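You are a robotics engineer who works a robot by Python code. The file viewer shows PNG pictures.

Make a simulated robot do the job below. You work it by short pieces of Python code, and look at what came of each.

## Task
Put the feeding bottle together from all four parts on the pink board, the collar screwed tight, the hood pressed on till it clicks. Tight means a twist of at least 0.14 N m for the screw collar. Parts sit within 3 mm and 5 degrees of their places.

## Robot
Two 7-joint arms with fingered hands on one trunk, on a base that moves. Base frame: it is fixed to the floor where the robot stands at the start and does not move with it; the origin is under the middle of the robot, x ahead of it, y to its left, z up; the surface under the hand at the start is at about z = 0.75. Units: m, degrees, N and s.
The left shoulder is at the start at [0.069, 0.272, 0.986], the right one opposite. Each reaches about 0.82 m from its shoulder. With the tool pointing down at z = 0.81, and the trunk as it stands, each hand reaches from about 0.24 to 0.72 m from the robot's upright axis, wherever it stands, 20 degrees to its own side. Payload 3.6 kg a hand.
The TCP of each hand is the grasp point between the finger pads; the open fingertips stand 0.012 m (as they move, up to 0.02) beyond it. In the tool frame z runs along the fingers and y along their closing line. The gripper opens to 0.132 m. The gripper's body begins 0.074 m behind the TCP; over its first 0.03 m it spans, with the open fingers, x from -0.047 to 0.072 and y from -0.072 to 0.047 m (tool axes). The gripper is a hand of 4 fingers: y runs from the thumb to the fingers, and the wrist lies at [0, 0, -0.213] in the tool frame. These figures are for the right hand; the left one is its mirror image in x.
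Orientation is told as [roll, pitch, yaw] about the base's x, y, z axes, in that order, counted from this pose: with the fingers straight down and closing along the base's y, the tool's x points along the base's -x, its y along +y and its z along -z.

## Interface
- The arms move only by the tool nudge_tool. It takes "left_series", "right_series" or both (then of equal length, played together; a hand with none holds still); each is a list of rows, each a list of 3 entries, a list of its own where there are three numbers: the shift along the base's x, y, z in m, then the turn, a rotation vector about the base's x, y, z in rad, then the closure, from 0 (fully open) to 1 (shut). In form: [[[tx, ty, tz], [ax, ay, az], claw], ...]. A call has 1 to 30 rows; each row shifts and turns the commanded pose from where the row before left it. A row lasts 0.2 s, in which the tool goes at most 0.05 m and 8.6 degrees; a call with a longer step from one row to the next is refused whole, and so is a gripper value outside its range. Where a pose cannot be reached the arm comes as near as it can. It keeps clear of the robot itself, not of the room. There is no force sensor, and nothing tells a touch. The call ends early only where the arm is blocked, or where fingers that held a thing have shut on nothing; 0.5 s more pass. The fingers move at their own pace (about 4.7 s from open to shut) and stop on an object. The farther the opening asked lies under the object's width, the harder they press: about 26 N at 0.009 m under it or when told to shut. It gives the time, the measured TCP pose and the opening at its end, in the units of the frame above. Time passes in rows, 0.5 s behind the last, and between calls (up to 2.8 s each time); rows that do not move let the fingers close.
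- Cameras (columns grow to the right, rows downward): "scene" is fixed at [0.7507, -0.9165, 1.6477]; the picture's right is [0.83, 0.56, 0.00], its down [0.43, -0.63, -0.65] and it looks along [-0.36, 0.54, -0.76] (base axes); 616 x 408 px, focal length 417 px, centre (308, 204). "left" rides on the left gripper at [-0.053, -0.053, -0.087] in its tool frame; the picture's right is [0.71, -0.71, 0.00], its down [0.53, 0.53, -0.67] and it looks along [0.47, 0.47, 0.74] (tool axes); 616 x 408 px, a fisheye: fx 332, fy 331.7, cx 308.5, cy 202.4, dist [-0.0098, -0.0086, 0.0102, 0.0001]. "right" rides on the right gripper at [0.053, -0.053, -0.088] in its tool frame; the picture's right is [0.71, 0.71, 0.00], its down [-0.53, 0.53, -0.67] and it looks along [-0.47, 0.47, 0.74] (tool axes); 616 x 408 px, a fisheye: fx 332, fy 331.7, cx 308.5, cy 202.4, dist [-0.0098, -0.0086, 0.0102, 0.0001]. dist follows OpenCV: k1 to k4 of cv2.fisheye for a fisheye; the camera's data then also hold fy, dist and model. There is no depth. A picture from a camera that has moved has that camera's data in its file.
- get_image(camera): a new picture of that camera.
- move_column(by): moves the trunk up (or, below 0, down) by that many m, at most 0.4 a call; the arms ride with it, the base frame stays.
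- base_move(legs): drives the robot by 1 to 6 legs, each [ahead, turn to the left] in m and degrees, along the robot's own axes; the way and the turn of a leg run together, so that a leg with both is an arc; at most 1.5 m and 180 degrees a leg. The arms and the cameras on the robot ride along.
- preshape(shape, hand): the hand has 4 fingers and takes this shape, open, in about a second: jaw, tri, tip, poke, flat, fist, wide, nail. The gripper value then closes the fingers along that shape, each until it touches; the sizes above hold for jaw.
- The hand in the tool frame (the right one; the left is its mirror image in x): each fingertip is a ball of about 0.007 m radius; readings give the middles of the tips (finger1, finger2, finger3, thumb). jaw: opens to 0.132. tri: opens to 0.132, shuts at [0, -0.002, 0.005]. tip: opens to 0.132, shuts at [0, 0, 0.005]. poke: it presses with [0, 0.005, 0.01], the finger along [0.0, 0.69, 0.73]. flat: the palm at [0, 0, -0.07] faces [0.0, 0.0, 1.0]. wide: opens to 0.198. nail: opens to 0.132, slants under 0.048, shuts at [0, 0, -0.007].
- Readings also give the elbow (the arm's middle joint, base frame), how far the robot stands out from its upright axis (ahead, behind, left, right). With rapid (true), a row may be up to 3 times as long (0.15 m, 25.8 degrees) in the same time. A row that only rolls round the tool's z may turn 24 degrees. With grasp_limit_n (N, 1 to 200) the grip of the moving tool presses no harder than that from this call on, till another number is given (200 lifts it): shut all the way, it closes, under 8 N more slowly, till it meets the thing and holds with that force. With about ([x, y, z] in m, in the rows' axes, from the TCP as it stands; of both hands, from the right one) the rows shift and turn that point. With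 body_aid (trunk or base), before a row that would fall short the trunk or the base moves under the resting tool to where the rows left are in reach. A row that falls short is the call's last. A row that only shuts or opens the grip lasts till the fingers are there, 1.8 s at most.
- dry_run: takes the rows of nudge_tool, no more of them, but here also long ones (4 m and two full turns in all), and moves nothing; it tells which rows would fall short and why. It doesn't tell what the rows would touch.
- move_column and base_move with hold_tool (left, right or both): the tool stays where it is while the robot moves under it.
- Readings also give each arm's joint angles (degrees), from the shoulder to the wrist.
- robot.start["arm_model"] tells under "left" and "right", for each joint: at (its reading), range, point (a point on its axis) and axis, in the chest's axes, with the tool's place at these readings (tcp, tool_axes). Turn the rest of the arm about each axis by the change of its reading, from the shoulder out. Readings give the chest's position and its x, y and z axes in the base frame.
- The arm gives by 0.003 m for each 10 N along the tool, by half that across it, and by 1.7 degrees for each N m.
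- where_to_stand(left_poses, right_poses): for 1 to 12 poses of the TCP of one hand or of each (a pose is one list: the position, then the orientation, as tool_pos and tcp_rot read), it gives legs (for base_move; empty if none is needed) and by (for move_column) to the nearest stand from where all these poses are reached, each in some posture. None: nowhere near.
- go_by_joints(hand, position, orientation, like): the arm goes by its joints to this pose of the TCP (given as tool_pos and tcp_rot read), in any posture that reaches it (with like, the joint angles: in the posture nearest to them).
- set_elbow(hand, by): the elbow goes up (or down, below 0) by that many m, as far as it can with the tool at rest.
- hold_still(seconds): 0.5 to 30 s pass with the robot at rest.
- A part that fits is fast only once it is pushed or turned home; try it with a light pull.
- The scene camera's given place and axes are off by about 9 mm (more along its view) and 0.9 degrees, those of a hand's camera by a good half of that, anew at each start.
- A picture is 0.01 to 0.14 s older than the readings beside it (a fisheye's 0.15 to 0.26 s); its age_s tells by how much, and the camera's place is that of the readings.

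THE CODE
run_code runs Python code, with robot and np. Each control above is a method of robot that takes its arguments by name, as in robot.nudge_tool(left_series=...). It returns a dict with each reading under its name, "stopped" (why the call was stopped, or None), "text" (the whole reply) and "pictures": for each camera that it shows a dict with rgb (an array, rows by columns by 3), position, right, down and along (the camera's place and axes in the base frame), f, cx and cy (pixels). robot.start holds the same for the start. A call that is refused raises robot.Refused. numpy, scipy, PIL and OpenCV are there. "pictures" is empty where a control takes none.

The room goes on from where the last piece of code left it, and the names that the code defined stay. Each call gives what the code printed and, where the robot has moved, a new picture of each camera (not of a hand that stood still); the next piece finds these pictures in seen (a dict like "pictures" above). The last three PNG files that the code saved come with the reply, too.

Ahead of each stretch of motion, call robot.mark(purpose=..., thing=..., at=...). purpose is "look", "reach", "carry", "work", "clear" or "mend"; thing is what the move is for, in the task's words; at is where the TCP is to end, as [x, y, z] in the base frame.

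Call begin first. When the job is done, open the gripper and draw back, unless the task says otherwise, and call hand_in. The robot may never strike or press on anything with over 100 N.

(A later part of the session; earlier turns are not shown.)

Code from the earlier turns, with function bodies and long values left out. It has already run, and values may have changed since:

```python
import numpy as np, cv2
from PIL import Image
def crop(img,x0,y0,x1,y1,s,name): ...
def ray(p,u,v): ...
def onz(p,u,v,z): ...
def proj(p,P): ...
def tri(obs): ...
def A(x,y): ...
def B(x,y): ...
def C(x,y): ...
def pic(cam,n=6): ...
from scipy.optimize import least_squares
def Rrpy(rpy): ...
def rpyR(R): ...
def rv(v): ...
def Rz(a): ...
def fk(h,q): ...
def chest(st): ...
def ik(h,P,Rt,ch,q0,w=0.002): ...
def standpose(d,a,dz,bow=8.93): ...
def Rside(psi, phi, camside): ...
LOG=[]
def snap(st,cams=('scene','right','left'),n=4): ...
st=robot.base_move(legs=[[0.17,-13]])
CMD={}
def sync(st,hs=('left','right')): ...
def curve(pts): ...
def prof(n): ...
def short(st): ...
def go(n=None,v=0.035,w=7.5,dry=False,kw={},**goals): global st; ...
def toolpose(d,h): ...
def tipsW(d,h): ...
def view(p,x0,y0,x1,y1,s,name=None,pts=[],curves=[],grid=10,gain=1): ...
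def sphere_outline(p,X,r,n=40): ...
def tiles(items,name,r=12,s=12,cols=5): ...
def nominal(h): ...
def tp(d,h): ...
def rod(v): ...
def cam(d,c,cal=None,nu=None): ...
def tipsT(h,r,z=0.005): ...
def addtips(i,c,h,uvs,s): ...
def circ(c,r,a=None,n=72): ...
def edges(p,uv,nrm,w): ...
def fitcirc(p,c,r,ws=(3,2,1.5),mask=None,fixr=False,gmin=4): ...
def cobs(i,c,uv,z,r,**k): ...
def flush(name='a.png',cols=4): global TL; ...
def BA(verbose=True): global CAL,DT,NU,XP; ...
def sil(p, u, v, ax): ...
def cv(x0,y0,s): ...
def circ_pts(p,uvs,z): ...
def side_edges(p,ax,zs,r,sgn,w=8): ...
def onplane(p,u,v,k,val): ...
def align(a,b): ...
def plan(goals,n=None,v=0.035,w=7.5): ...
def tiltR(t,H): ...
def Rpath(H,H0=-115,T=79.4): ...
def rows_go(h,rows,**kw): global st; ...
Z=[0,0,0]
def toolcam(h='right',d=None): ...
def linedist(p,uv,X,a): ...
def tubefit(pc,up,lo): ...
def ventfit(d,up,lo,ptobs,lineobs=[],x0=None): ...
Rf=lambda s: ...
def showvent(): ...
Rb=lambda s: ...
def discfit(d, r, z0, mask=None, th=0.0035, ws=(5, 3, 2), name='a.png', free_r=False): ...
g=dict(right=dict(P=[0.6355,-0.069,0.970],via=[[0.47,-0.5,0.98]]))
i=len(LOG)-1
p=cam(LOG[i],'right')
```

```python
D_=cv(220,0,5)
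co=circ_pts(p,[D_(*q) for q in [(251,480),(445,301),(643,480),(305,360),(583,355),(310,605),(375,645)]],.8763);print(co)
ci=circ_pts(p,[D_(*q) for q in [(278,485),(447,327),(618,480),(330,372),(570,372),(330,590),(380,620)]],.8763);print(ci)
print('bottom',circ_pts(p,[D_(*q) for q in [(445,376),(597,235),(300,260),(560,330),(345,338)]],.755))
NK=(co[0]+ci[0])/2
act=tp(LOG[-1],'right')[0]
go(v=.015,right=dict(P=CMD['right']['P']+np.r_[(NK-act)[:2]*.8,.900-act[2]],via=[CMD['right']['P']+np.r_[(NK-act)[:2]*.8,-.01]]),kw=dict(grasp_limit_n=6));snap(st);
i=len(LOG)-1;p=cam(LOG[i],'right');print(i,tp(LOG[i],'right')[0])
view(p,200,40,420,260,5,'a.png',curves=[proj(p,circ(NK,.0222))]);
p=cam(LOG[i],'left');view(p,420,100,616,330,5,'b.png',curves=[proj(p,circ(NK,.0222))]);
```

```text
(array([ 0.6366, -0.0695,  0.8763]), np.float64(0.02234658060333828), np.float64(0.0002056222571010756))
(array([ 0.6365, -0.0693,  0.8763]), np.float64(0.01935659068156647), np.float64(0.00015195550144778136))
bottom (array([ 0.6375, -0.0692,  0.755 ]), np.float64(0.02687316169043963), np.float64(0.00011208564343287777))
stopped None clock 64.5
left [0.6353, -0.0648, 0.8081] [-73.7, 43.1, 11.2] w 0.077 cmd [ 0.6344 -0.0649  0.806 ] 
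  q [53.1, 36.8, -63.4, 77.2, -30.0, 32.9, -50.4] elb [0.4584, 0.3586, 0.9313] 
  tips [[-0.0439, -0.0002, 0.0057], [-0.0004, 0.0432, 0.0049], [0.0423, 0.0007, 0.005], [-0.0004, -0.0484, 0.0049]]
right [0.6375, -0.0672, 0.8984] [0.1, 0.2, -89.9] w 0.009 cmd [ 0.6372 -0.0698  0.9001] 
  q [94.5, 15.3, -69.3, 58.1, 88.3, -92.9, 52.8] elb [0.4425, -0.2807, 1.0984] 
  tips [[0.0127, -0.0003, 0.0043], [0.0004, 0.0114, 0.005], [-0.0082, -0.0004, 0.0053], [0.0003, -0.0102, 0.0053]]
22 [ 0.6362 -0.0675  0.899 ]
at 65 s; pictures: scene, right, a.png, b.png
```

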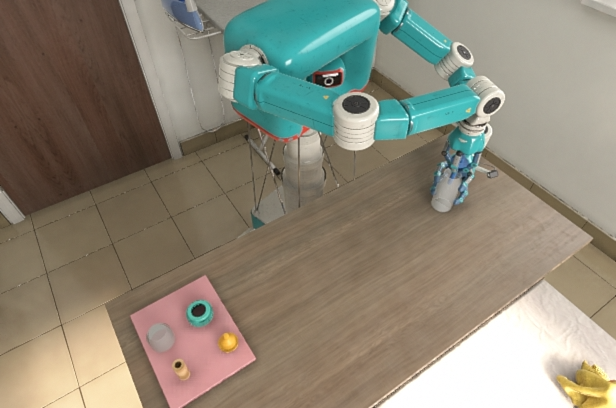

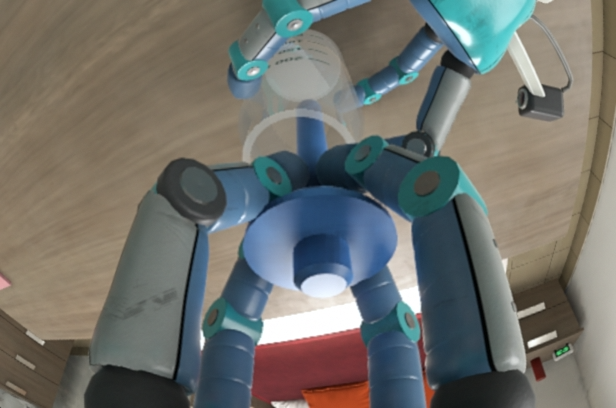

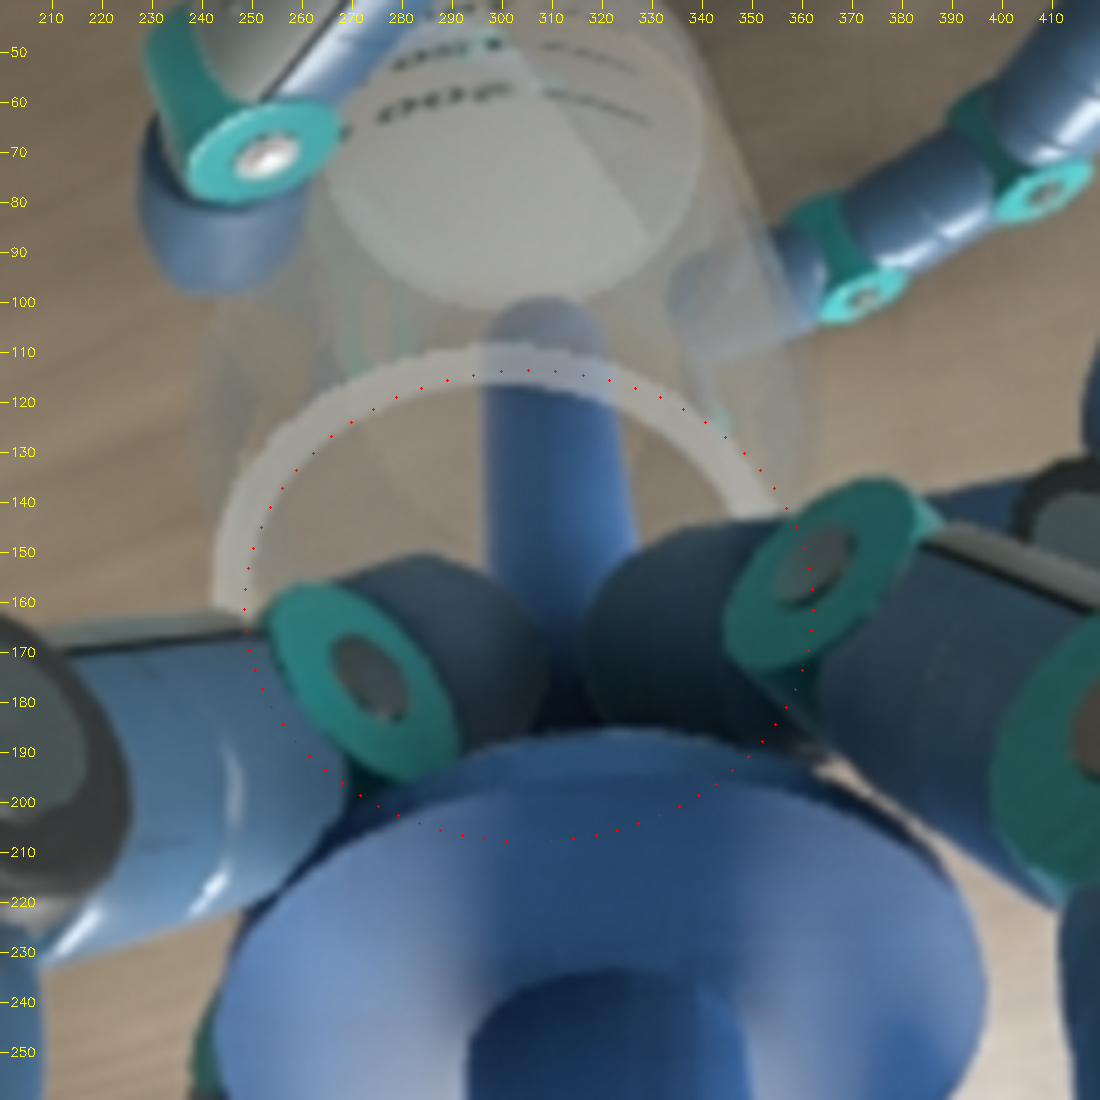

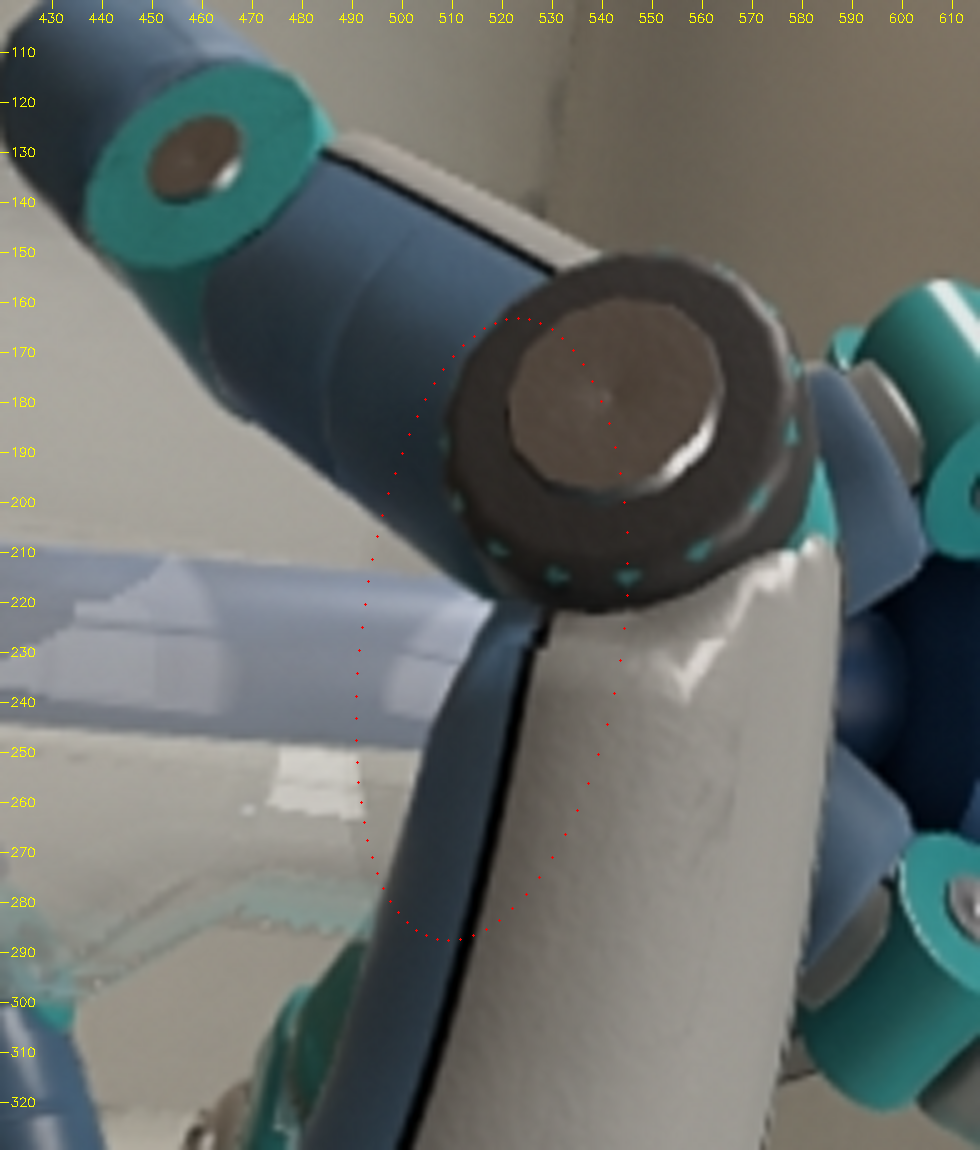

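```python
def ringfit(d,sets,z0,sz=.0012):
    # sets: (radius, dz below reference, pixel list); returns the centre in tool frame and as world offset from TCP
    pc=toolcam('right',d)
    def f(x):
        r=[(x[2]-z0)/sz]
        for rad,dz,L in sets:
            for u,v in L: r.append((np.linalg.norm(onz(pc,u,v,x[2]+dz)[:2]-x[:2])-rad)/.00025)
        return r
    s=least_squares(f,[0,0,z0],x_scale=.001);w=tp(d,'right')[1]@s.x;print('tool',s.x,'world',w,np.round(s.fun,1));return w
D_=cv(200,40,5)
O=[D_(*q) for q in [(211,590),(232,500),(300,415),(400,360),(510,342),(620,360),(720,425),(780,505)]]
I=[D_(*q) for q in [(250,590),(272,505),(330,440),(420,396),(510,382),(610,400),(690,450),(738,510)]]
w=ringfit(LOG[-1],[(.0222,0,O),(.0193,0,I)],.899-.8763)
ringfit(LOG[-1],[(.0222,0,O),(.0193,0,I)],.899-.8763,sz=1);ringfit(LOG[-1],[(.0222,0,O),(.0193,0,I)],.899-.8763,sz=.0001)
p=cam(LOG[-1],'left');Dl=cv(420,100,5)
for q in [(20,548),(20,725),(400,575),(400,748),(300,925),(10,985),(850,690)]: print(sil(p,*Dl(*q),NK))
```

```text
tool [-0.0011 -0.0031  0.0207] world [-0.0031 -0.001  -0.0208] [-1.6  0.9  0.1 -0.5 -0.2  0.5  1.2 -0.1  0.3  0.5  0.3 -0.4 -1.  -0.3
  0.3 -0.1  0.1]
tool [-0.0008 -0.0033  0.0198] world [-0.0033 -0.0007 -0.0198] [-0.   0.4 -0.2 -0.5 -0.1  0.6  1.2 -0.4 -0.2  0.   0.2 -0.3 -0.8 -0.
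  0.4 -0.3 -0.3]
tool [-0.0018 -0.0026  0.0227] world [-0.0026 -0.0017 -0.0227] [-0.4  2.1  0.6 -0.6 -0.5  0.2  1.2  0.4  1.5  1.4  0.6 -0.7 -1.5 -0.7
  0.1  0.2  0.9]
[0.0012 0.8412]
[-0.0107  0.8428]
[0.003  0.8697]
[-0.0091  0.8715]
[-0.0221  0.8647]
[-0.028   0.8441]
[-0.0007  0.9141]
at 65 s; pictures: none, as the robot has not moved
```

```python
rows_go('right',[[[-.001,-.0011,-.004],Z,1],[[-.001,-.001,-.004],Z,1],[Z,Z,.745]],grasp_limit_n=6);snap(st);
i=len(LOG)-1;p=cam(LOG[i],'right');print(i,tp(LOG[i],'right')[0])
view(p,200,70,420,290,5,'a.png',pts=proj(toolcam(),[[0,0,z] for z in (-.02,-.01,0,.01,.02,.04)]));
p=cam(LOG[i],'left');view(p,300,100,616,330,4,'b.png',curves=[proj(p,circ(NK,.0222))],pts=proj(p,[NK+[0,0,z] for z in np.arange(-.06,.04,.01)]),grid=20);
```

```text
stopped None clock 66.4
left [0.6353, -0.0649, 0.8081] [-73.7, 43.1, 11.2] w 0.077 cmd [ 0.6344 -0.0649  0.806 ] 
  q [53.1, 36.8, -63.4, 77.2, -30.0, 32.9, -50.4] elb [0.4584, 0.3586, 0.9313] 
  tips [[-0.0439, -0.0002, 0.0057], [-0.0004, 0.0432, 0.0049], [0.0423, 0.0007, 0.005], [-0.0004, -0.0484, 0.0049]]
right [0.6363, -0.0705, 0.8917] [0.1, 0.2, -90.0] w 0.0345 cmd [ 0.6352 -0.0719  0.8921] 
  q [93.5, 15.8, -69.5, 59.5, 87.8, -92.3, 53.5] elb [0.4374, -0.2849, 1.0978] 
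  tips [[0.0228, -0.0005, 0.0051], [0.0003, 0.0233, 0.0048], [-0.0226, 0.0, 0.0053], [-0.0004, -0.0228, 0.0038]]
23 [ 0.6357 -0.0704  0.8922]
at 66 s; pictures: scene, right, a.png, b.png
```

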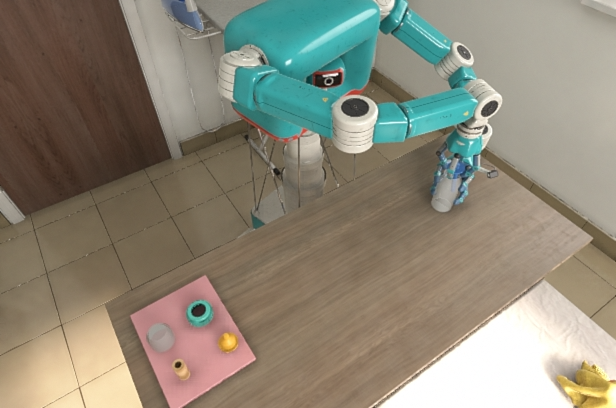

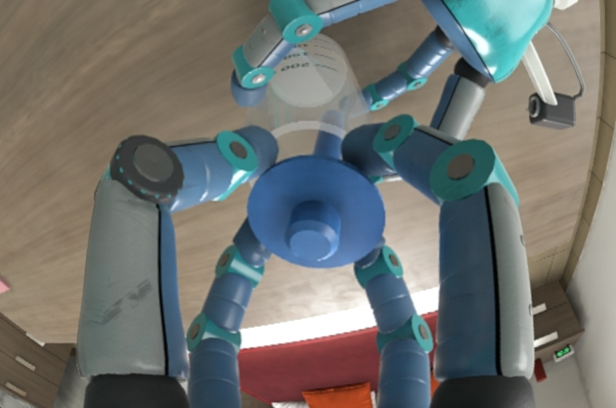

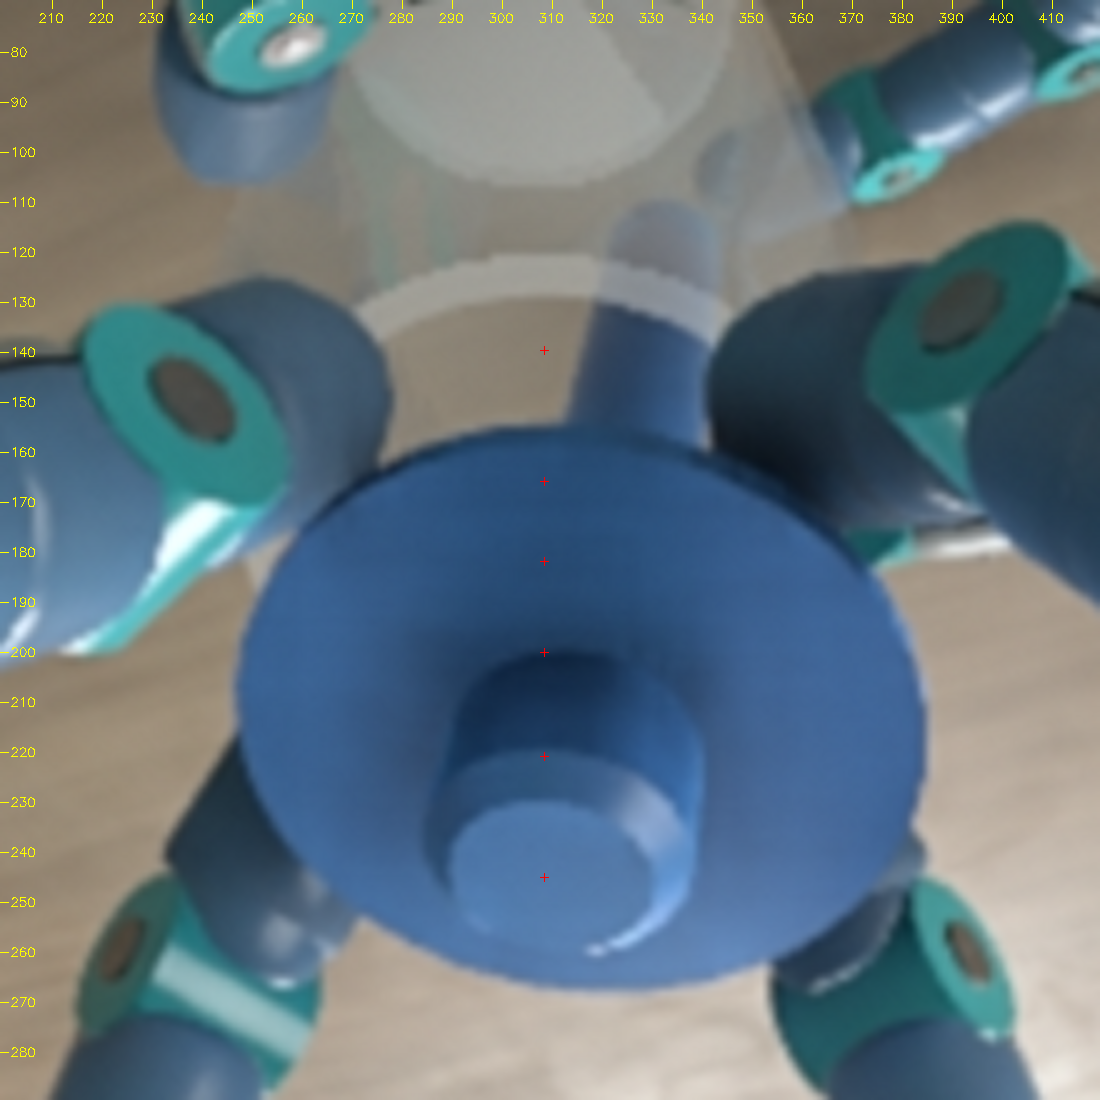

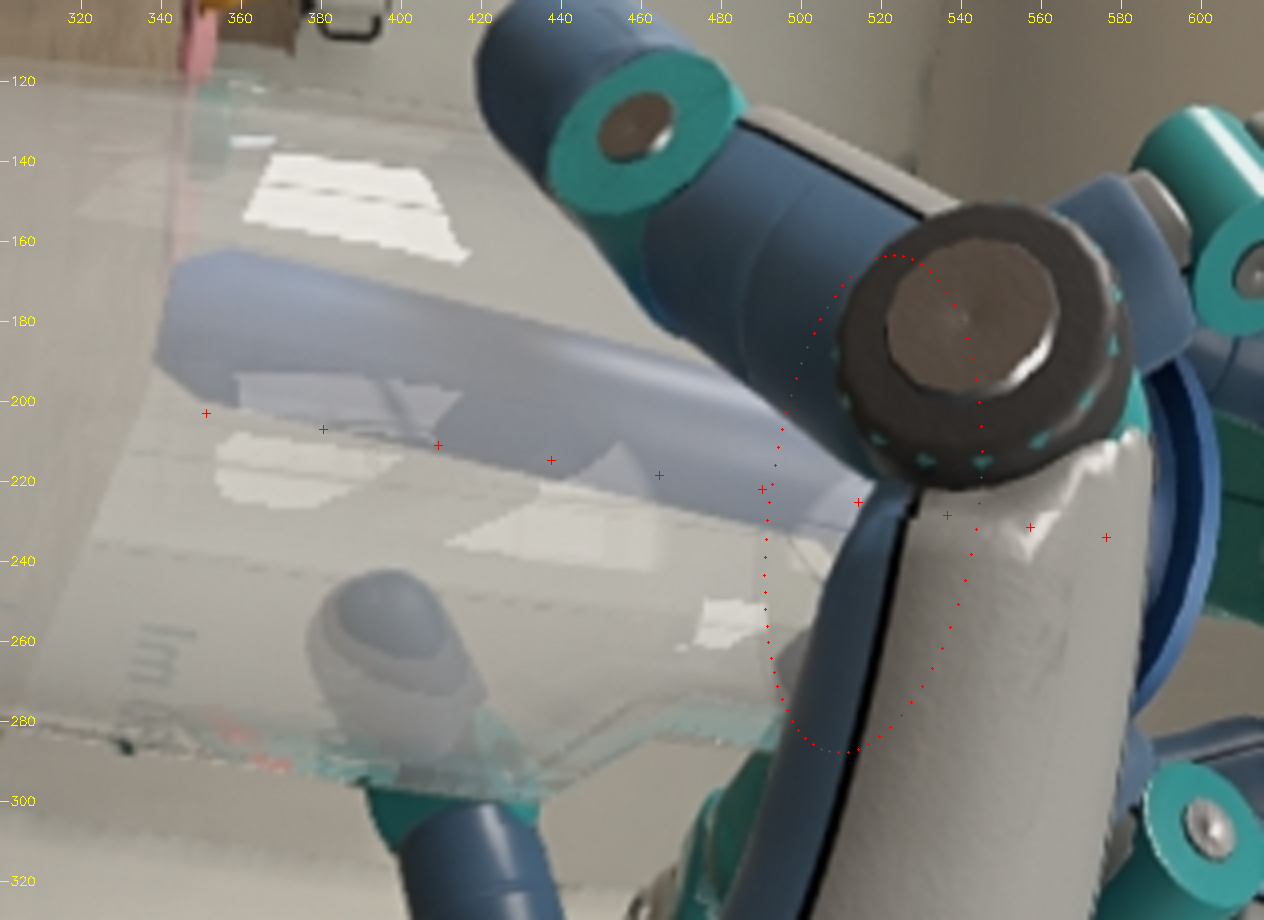

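```python
rows_go('right',[[[0,0,-.0015],Z,.71],[[0,0,-.0015],Z,.685],[[0,0,-.001],Z,.685]]);snap(st);
def look2():
    i=len(LOG)-1;p=cam(LOG[i],'right');print(i,tp(LOG[i],'right')[0])
    view(p,200,60,420,280,5,'a.png',pts=proj(toolcam(),[[0,0,z] for z in (-.02,-.01,0,.01,.02,.04)]));
    p=cam(LOG[i],'left');view(p,300,100,616,330,4,'b.png',curves=[proj(p,circ(NK,.0222))],pts=proj(p,[NK+[0,0,z] for z in np.arange(-.06,.06,.01)]),grid=20);
    view(LOG[i]['scene'],420,135,490,220,10,'c.png')
look2()
```

```text
stopped None clock 67.5
left [0.6353, -0.0648, 0.8081] [-73.7, 43.1, 11.2] w 0.077 cmd [ 0.6344 -0.0649  0.806 ] 
  q [53.1, 36.8, -63.4, 77.2, -30.0, 32.9, -50.4] elb [0.4584, 0.3586, 0.9313] 
  tips [[-0.0439, -0.0002, 0.0057], [-0.0004, 0.0432, 0.0049], [0.0423, 0.0007, 0.005], [-0.0004, -0.0484, 0.0049]]
right [0.6345, -0.0697, 0.888] [0.1, 0.2, -90.0] w 0.0429 cmd [ 0.6352 -0.0719  0.8881] 
  q [93.2, 15.7, -69.6, 59.5, 87.6, -92.1, 53.4] elb [0.4343, -0.2826, 1.0922] 
  tips [[0.028, 0.0006, 0.0044], [0.0007, 0.028, 0.0056], [-0.0271, 0.0004, 0.0048], [-0.0009, -0.0277, 0.005]]
24 [ 0.6347 -0.0701  0.8882]
at 68 s; pictures: scene, right, a.png, b.png, c.png
```

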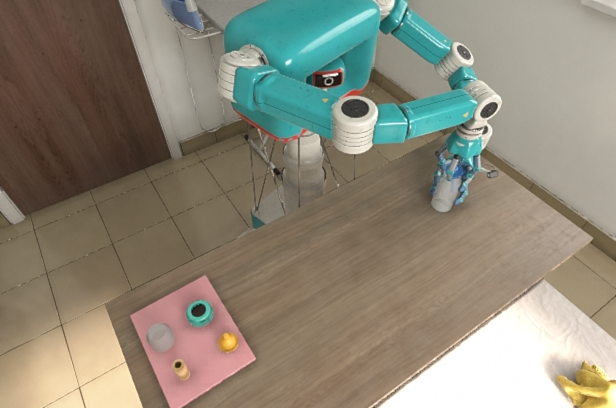

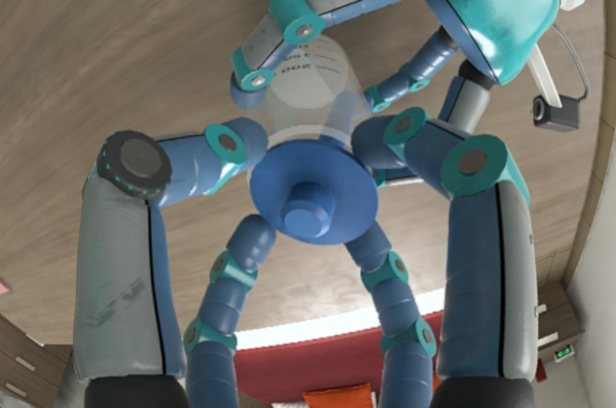

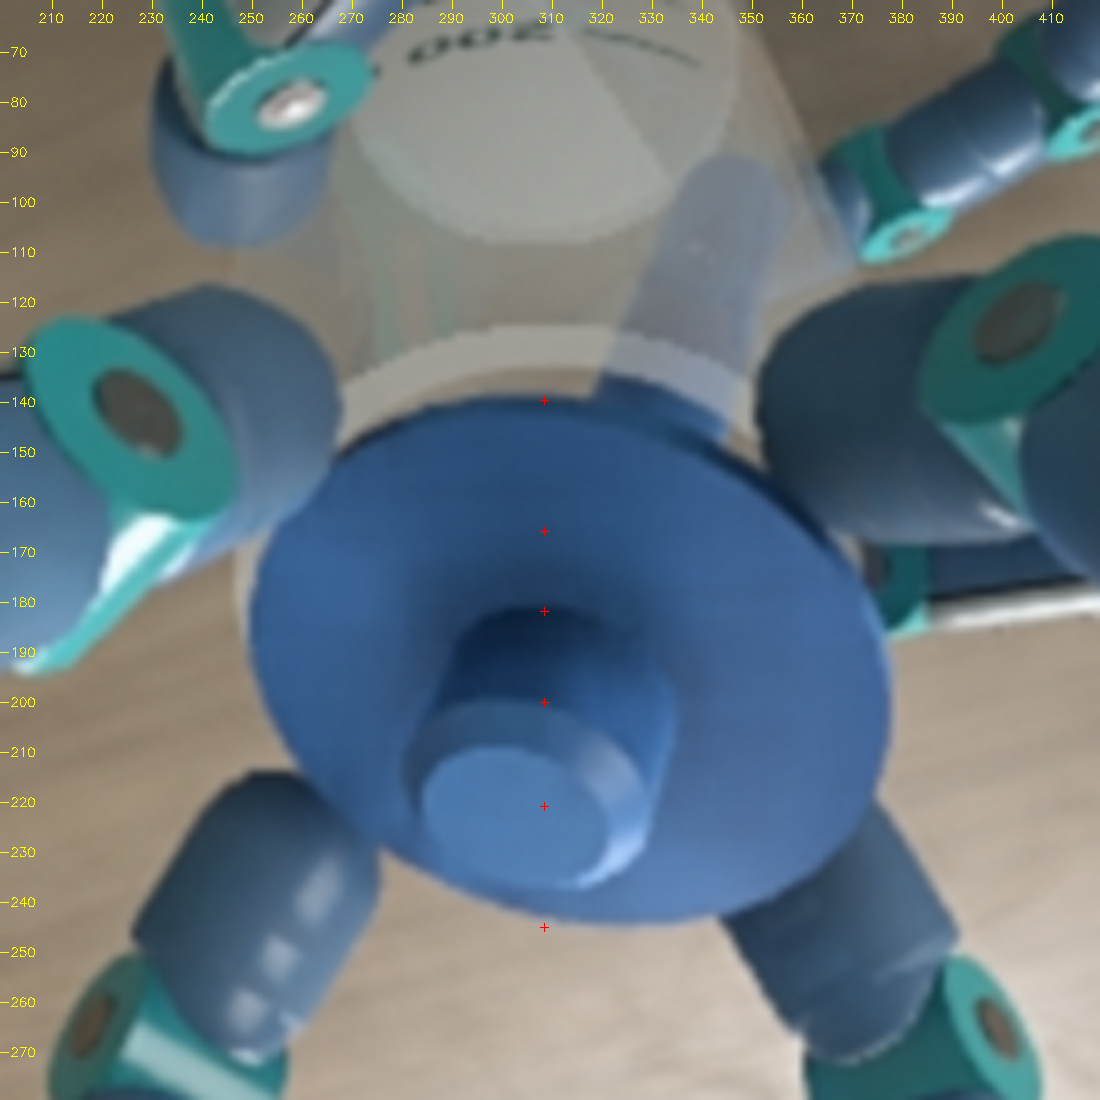

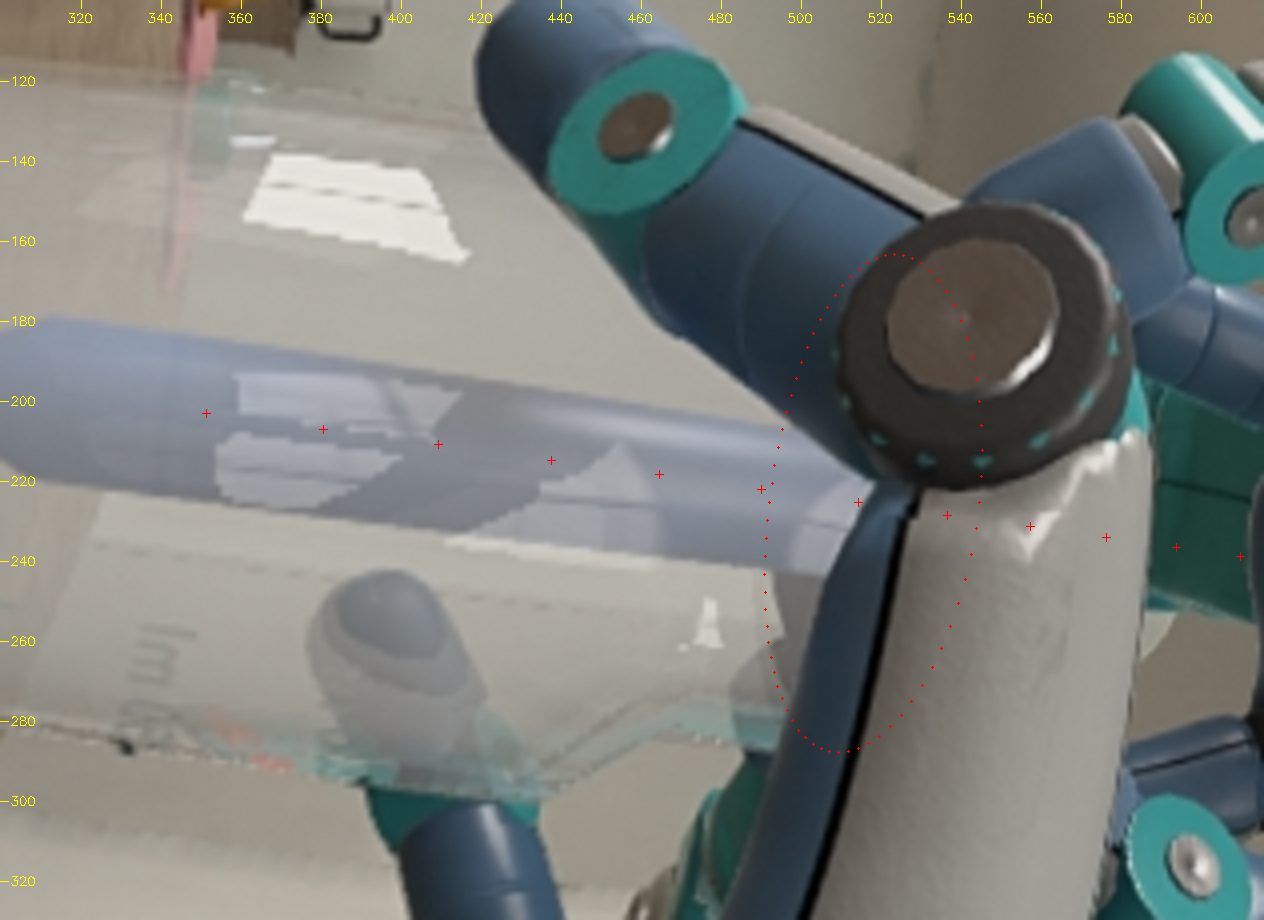

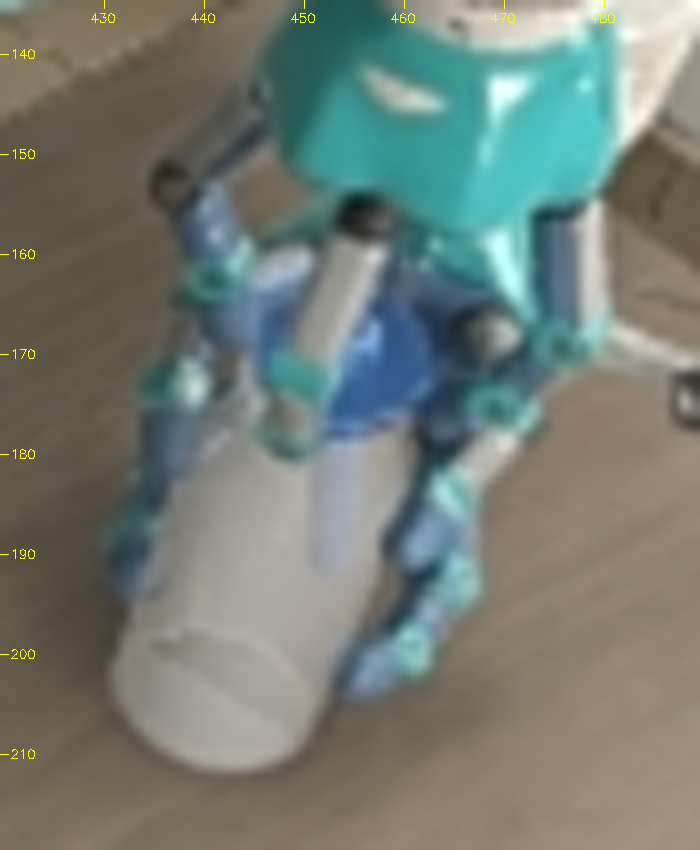

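```python
rows_go('right',[[[-.0005,-.0005,-.0015],Z,.66],[[-.0005,-.0005,-.0015],Z,.635],[[0,0,-.001],Z,.61],[Z,Z,.58]]);snap(st);look2()
```

```text
stopped None clock 69.0
left [0.6353, -0.0648, 0.8081] [-73.7, 43.1, 11.2] w 0.077 cmd [ 0.6344 -0.0649  0.806 ] 
  q [53.1, 36.8, -63.4, 77.2, -30.0, 32.9, -50.4] elb [0.4543, 0.3608, 0.9284] 
  tips [[-0.0439, -0.0002, 0.0057], [-0.0004, 0.0432, 0.0049], [0.0423, 0.0007, 0.005], [-0.0004, -0.0484, 0.0049]]
right [0.6339, -0.0716, 0.8843] [0.1, 0.2, -90.0] w 0.0562 cmd [ 0.6342 -0.0729  0.8841] 
  q [92.6, 16.0, -69.8, 60.3, 87.3, -91.8, 53.8] elb [0.4408, -0.2862, 1.0878] 
  tips [[0.0352, -0.0003, 0.0057], [0.0007, 0.0338, 0.0048], [-0.0336, 0.0003, 0.0043], [0.0006, -0.0356, 0.0051]]
25 [ 0.6332 -0.0717  0.884 ]
at 69 s; pictures: scene, right, a.png, b.png, c.png
```

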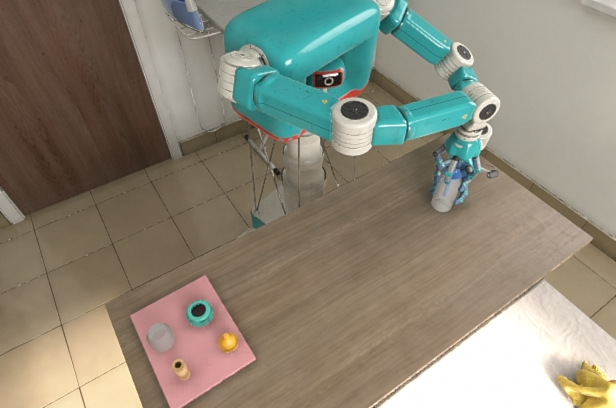

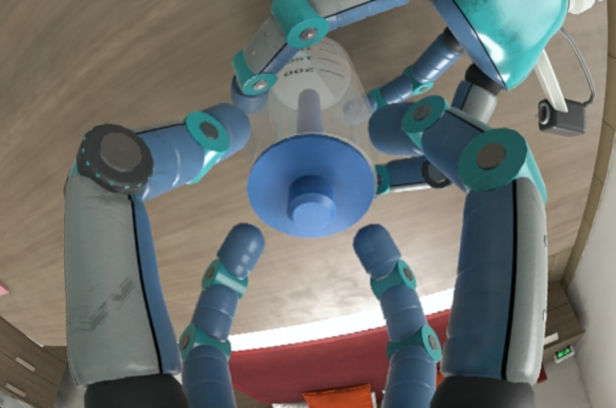

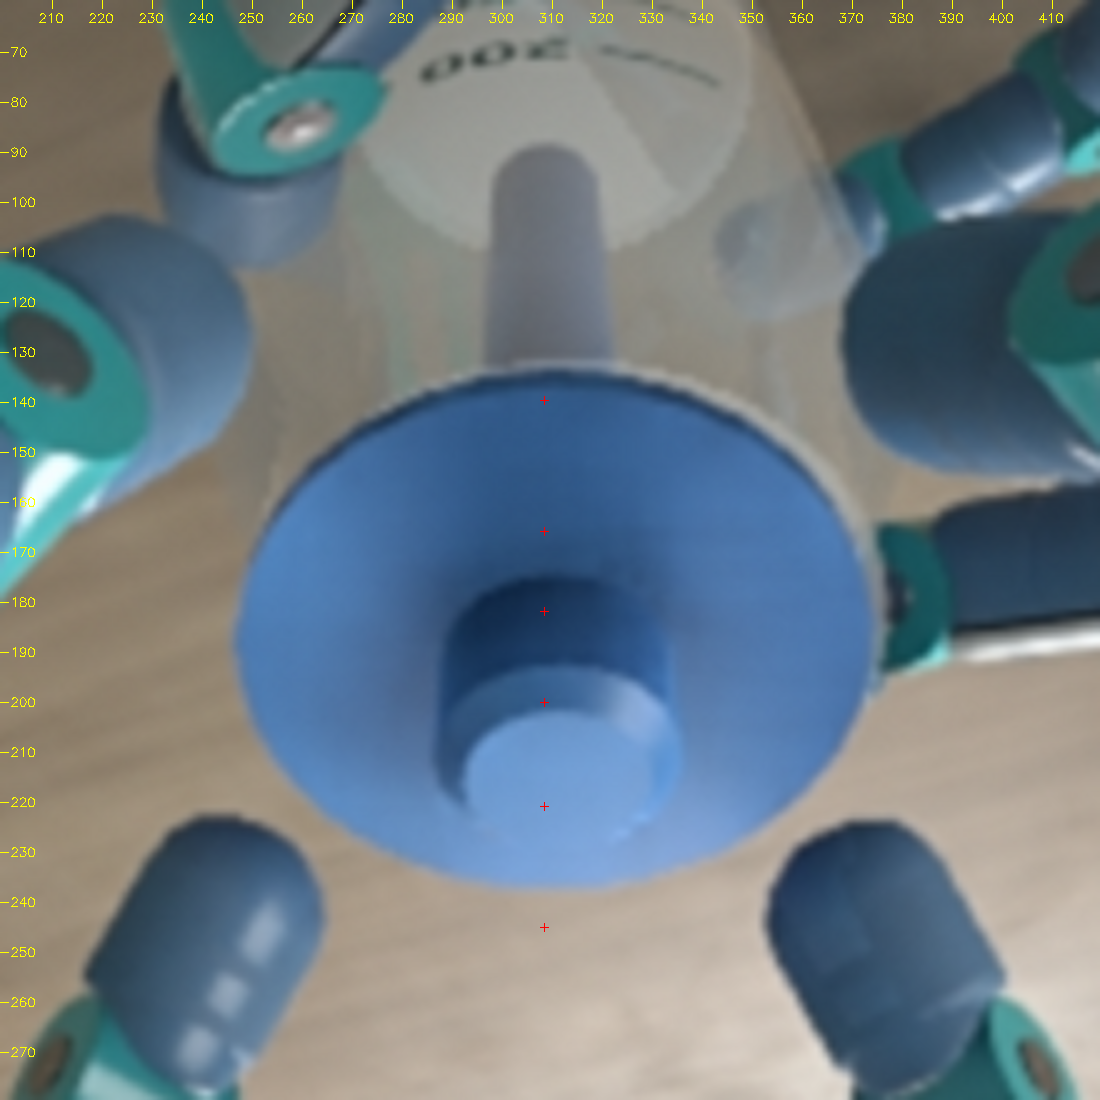

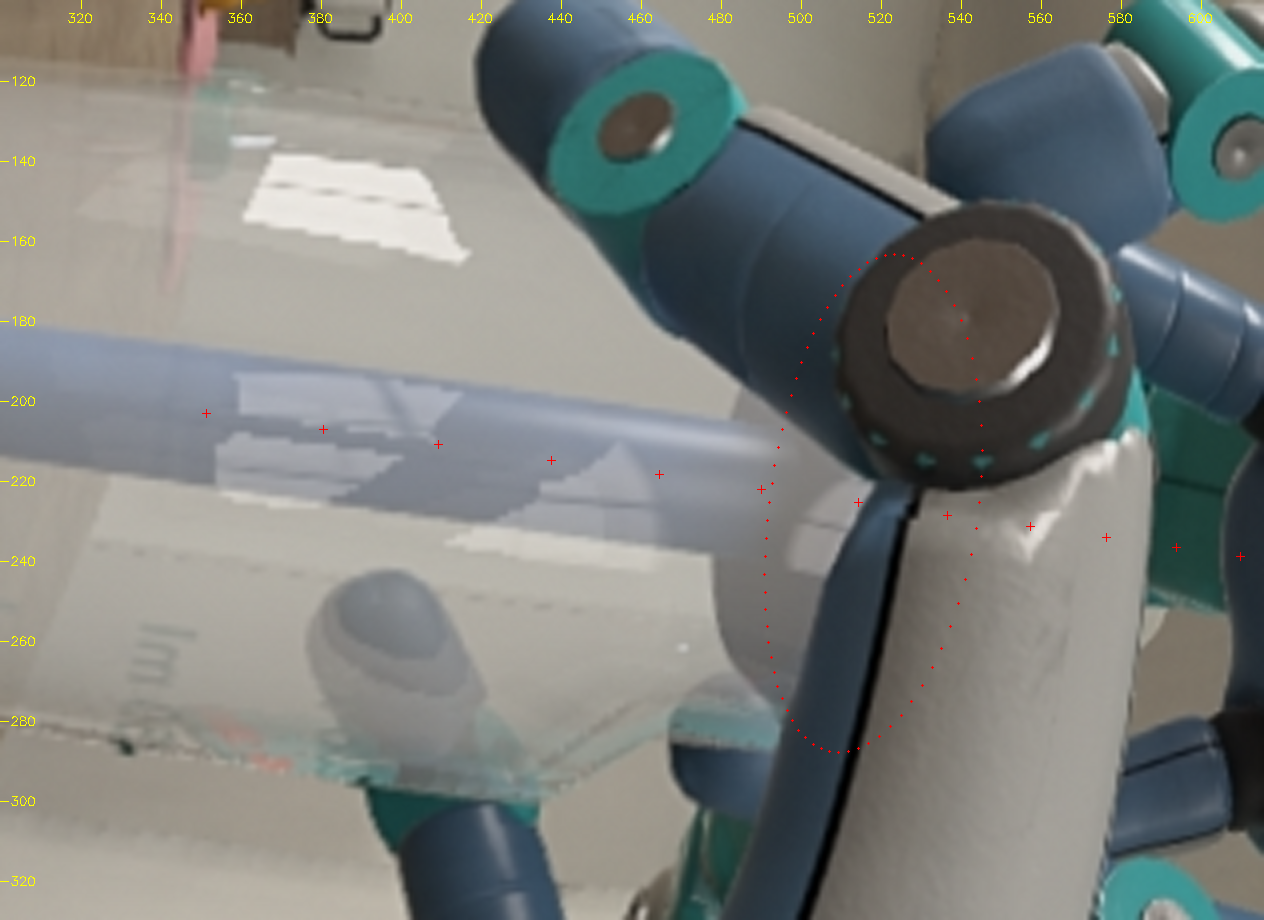

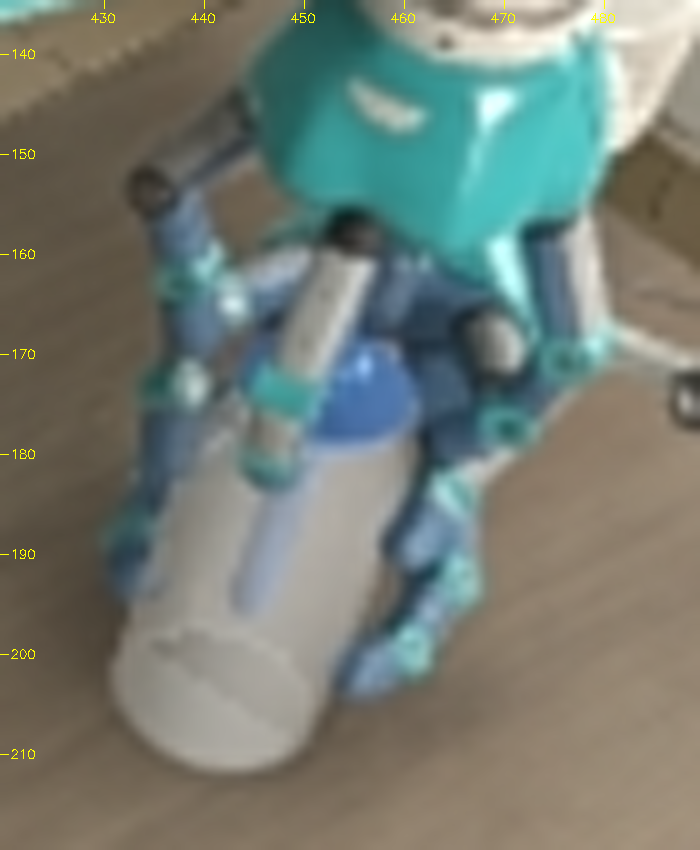

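```python
x=discfit(LOG[25],.0219,.0045);P_,R_=tp(LOG[25],'right');print('vent top',P_+R_@x)
view(LOG[20]['right'],400,0,480,50,12,'a.png');view(LOG[18]['right'],435,0,535,70,12,'b.png');view(LOG[25]['scene'],180,295,245,360,14,'c.png');
```

```text
disc top centre in tool [-0.0004  0.0013  0.0046] 0.2577469978676705 36
vent top [ 0.6346 -0.0721  0.8794]
at 69 s; pictures: a.png, b.png, c.png
```

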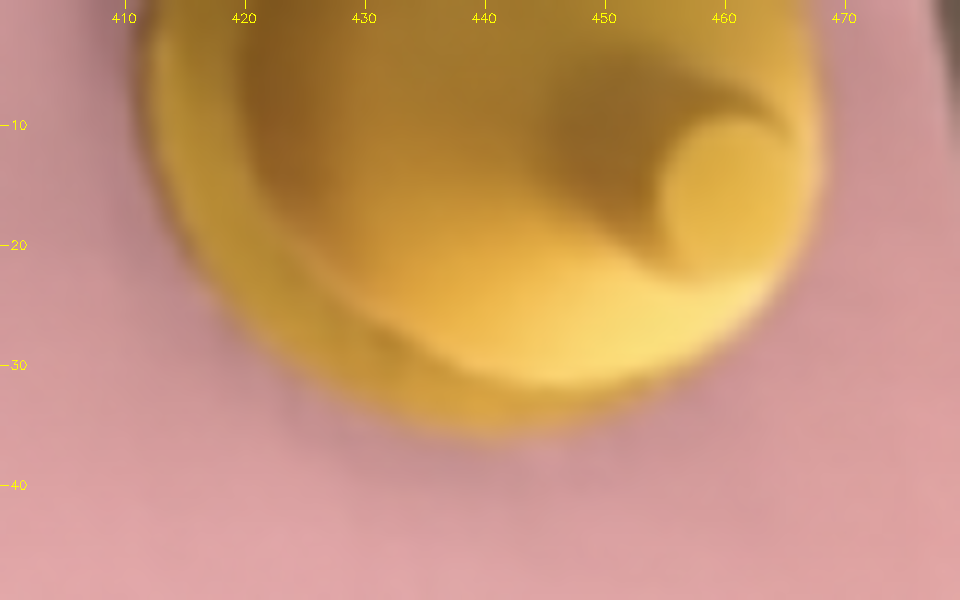

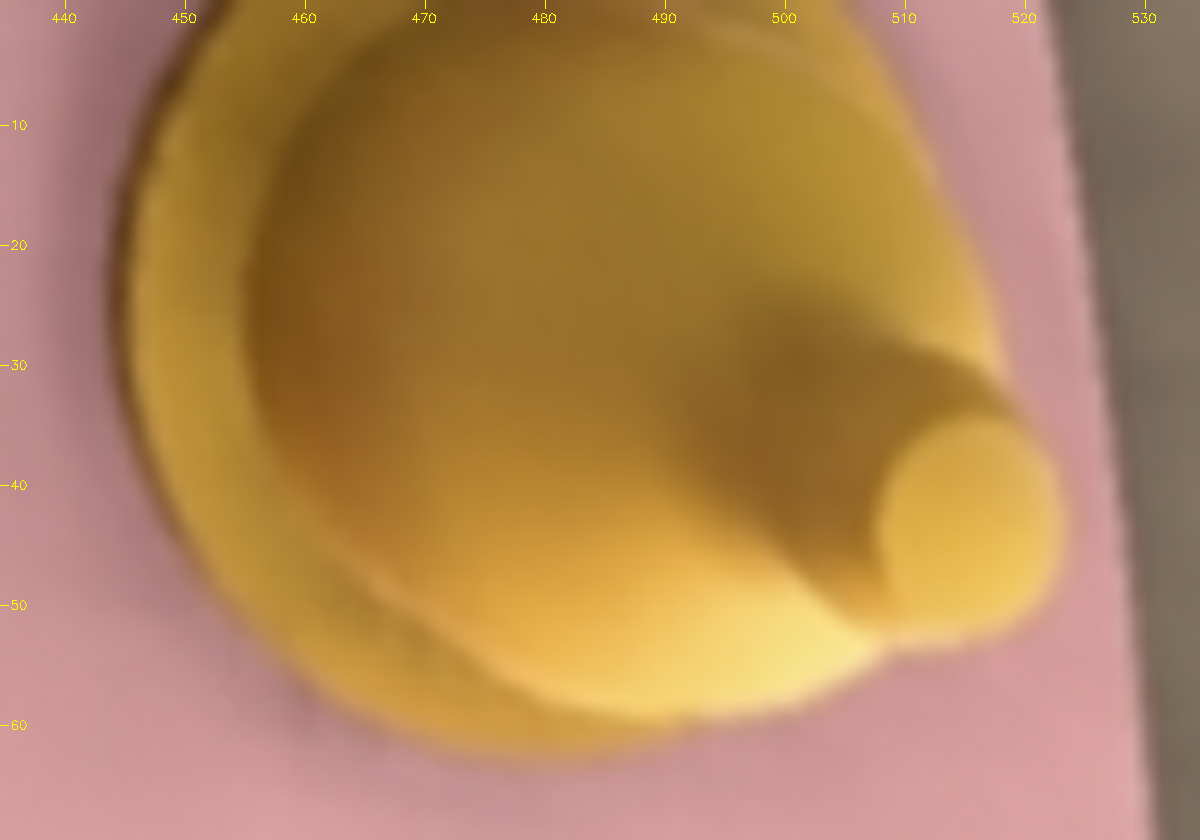

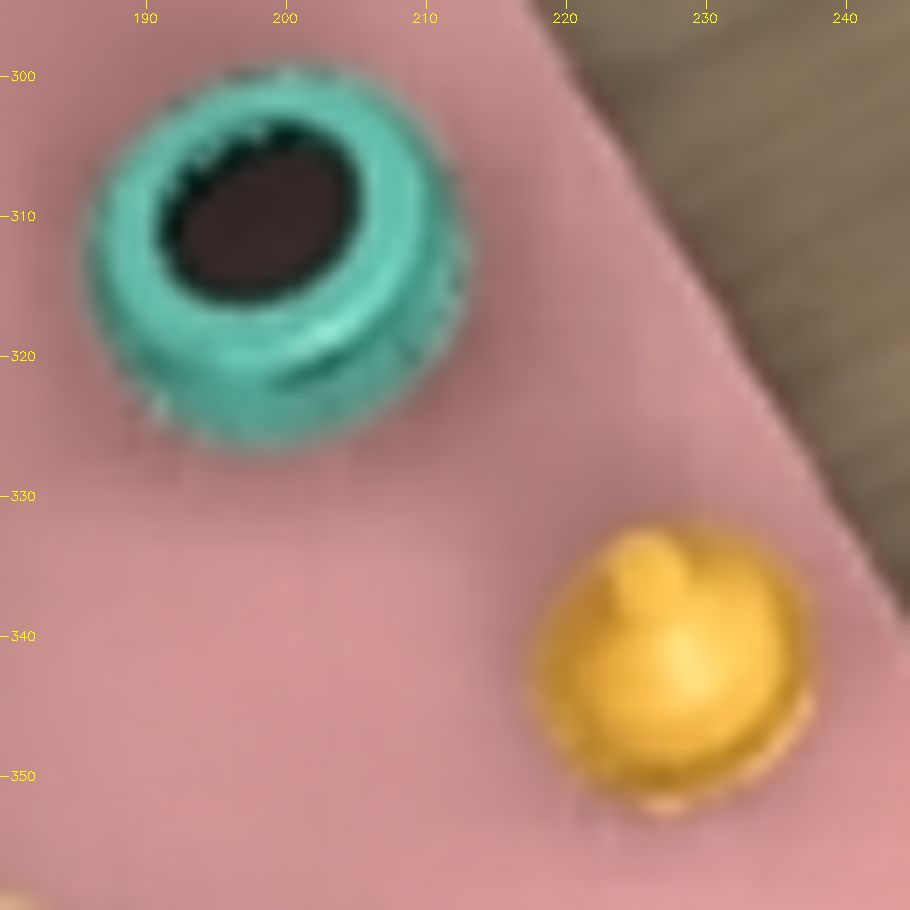

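```python
Da=cv(400,0,12);Db=cv(435,0,12);Dc=cv(180,295,14);Dl=cv(335,80,20);D16=cv(0,40,3.2)
TT,res=tri([(cam(LOG[20],'right'),*Da(732,198)),(cam(LOG[18],'right'),*Db(968,522)),(cam(LOG[25],'scene'),*Dc(643,562)),(cam(LOG[16],'left'),*Dl(660,333)),(cam(LOG[16],'right',nu=NU[16,'right']),*D16(208,58))]);print(TT,res)
print(circ_pts(cam(LOG[18],'right'),[Db(*q) for q in [(130,320),(150,170),(230,5),(160,460),(260,640),(400,735),(550,765),(680,735),(850,20)]],.7612))
print(onz(cam(LOG[25],'scene'),*Dc(674,668),.7602))
p=cam(LOG[16],'left')
for q in [(305,505),(345,445),(400,462),(450,462),(490,428),(530,390),(570,372),(620,378),(655,365),(350,135),(400,180),(450,190),(500,220),(540,270),(590,292),(640,290)]: print(sil(p,*Dl(*q),TT))
view(LOG[16]['right'],0,0,100,160,7,'a.png',curves=[proj(cam(LOG[16],'right',nu=NU[16,'right']),circ([*TT[:2],z],r)) for z,r in [(.7612,.022),(.773,.0163),(TT[2],.0045)]]);
```

```text
[ 0.3992 -0.7129  0.7976] [array([-0.4318, -0.228 ]), array([1.0607, 1.3069]), array([-0.0484,  0.2158]), array([-0.1966,  0.714 ]), array([ 1.4396, -5.0206])]
(array([ 0.3988, -0.713 ,  0.7612]), np.float64(0.022108577307261085), np.float64(0.0003069634708371925))
[ 0.399  -0.7138  0.7602]
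[-0.0231  0.7581]
[-0.0155  0.7621]
[-0.0169  0.7688]
[-0.0162  0.7747]
[-0.0117  0.779 ]
[-0.0067  0.7833]
[-0.004   0.7878]
[-0.0041  0.7937]
[-0.0021  0.7976]
[0.0216 0.7596]
[0.0168 0.7659]
[0.0162 0.7719]
[0.0132 0.778 ]
[0.0077 0.7832]
[0.0057 0.7893]
[0.0066 0.7951]
at 69 s; pictures: a.png
```

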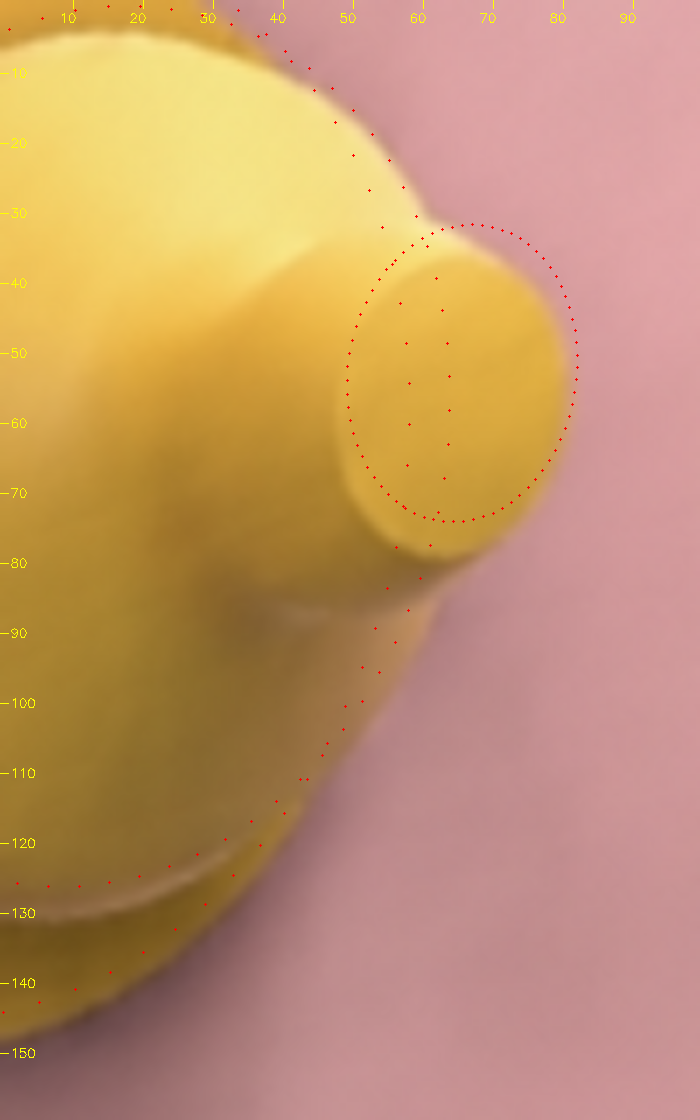

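```python
TT[:2]=[.3989,-.7131];BC=np.array([.6348,-.0722])  # commanded xy that is over the bottle's axis
robot.mark(purpose='reach',thing='teat',at=[.399,-.713,.774])
g=dict(right=dict(P=[TT[0]+.0007,TT[1]-.0007,.812],c=.64,via=[[.634,-.073,.975],[.52,-.4,.94],[.40,-.71,.88]]))
go(dry=True,v=.045,**g);print(np.cumsum([r[0] for r in plan(g,v=.045)[0]['right_series']],0)[:5])
go(v=.045,**g);snap(st);
i=len(LOG)-1;p=cam(LOG[i],'right');print(i,tp(LOG[i],'right')[0])
view(p,200,40,420,260,5,'a.png',curves=[proj(p,circ([*TT[:2],z],r)) for z,r in [(.7612,.022),(.773,.0163),(TT[2],.0045)]]);
```

```text
21 rows every row is in reach
right fingertips at the last pose, as now bent (base frame): [[0.399, -0.678, 0.807], [0.433, -0.713, 0.807], [0.399, -0.747, 0.806], [0.364, -0.713, 0.807]]
[[-0.0002 -0.0006  0.0106]
 [-0.0022 -0.0061  0.031 ]
 [-0.009  -0.0255  0.0549]
 [-0.0219 -0.0624  0.071 ]
 [-0.0358 -0.1022  0.076 ]]
stopped None clock 73.7
left [0.6352, -0.0648, 0.8081] [-73.7, 43.1, 11.2] w 0.077 cmd [ 0.6344 -0.0649  0.806 ] 
  q [53.2, 37.0, -63.5, 77.4, -30.0, 32.8, -50.3] elb [0.4592, 0.3619, 0.9271] 
  tips [[-0.0439, -0.0002, 0.0057], [-0.0004, 0.0432, 0.0049], [0.0423, 0.0007, 0.005], [-0.0004, -0.0484, 0.0049]]
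right [0.3998, -0.7135, 0.8121] [0.1, 0.2, -89.9] w 0.0489 cmd [ 0.3996 -0.7138  0.812 ] 
  q [47.6, 95.9, -65.9, 74.2, 106.1, -70.0, -19.9] elb [0.1503, -0.5963, 1.1201] 
  tips [[0.0314, 0.0002, 0.0055], [-0.0006, 0.0315, 0.0052], [-0.0302, 0.0003, 0.005], [-0.0001, -0.0311, 0.0046]]
26 [ 0.3989 -0.7134  0.8127]
at 74 s; pictures: scene, right, a.png
```

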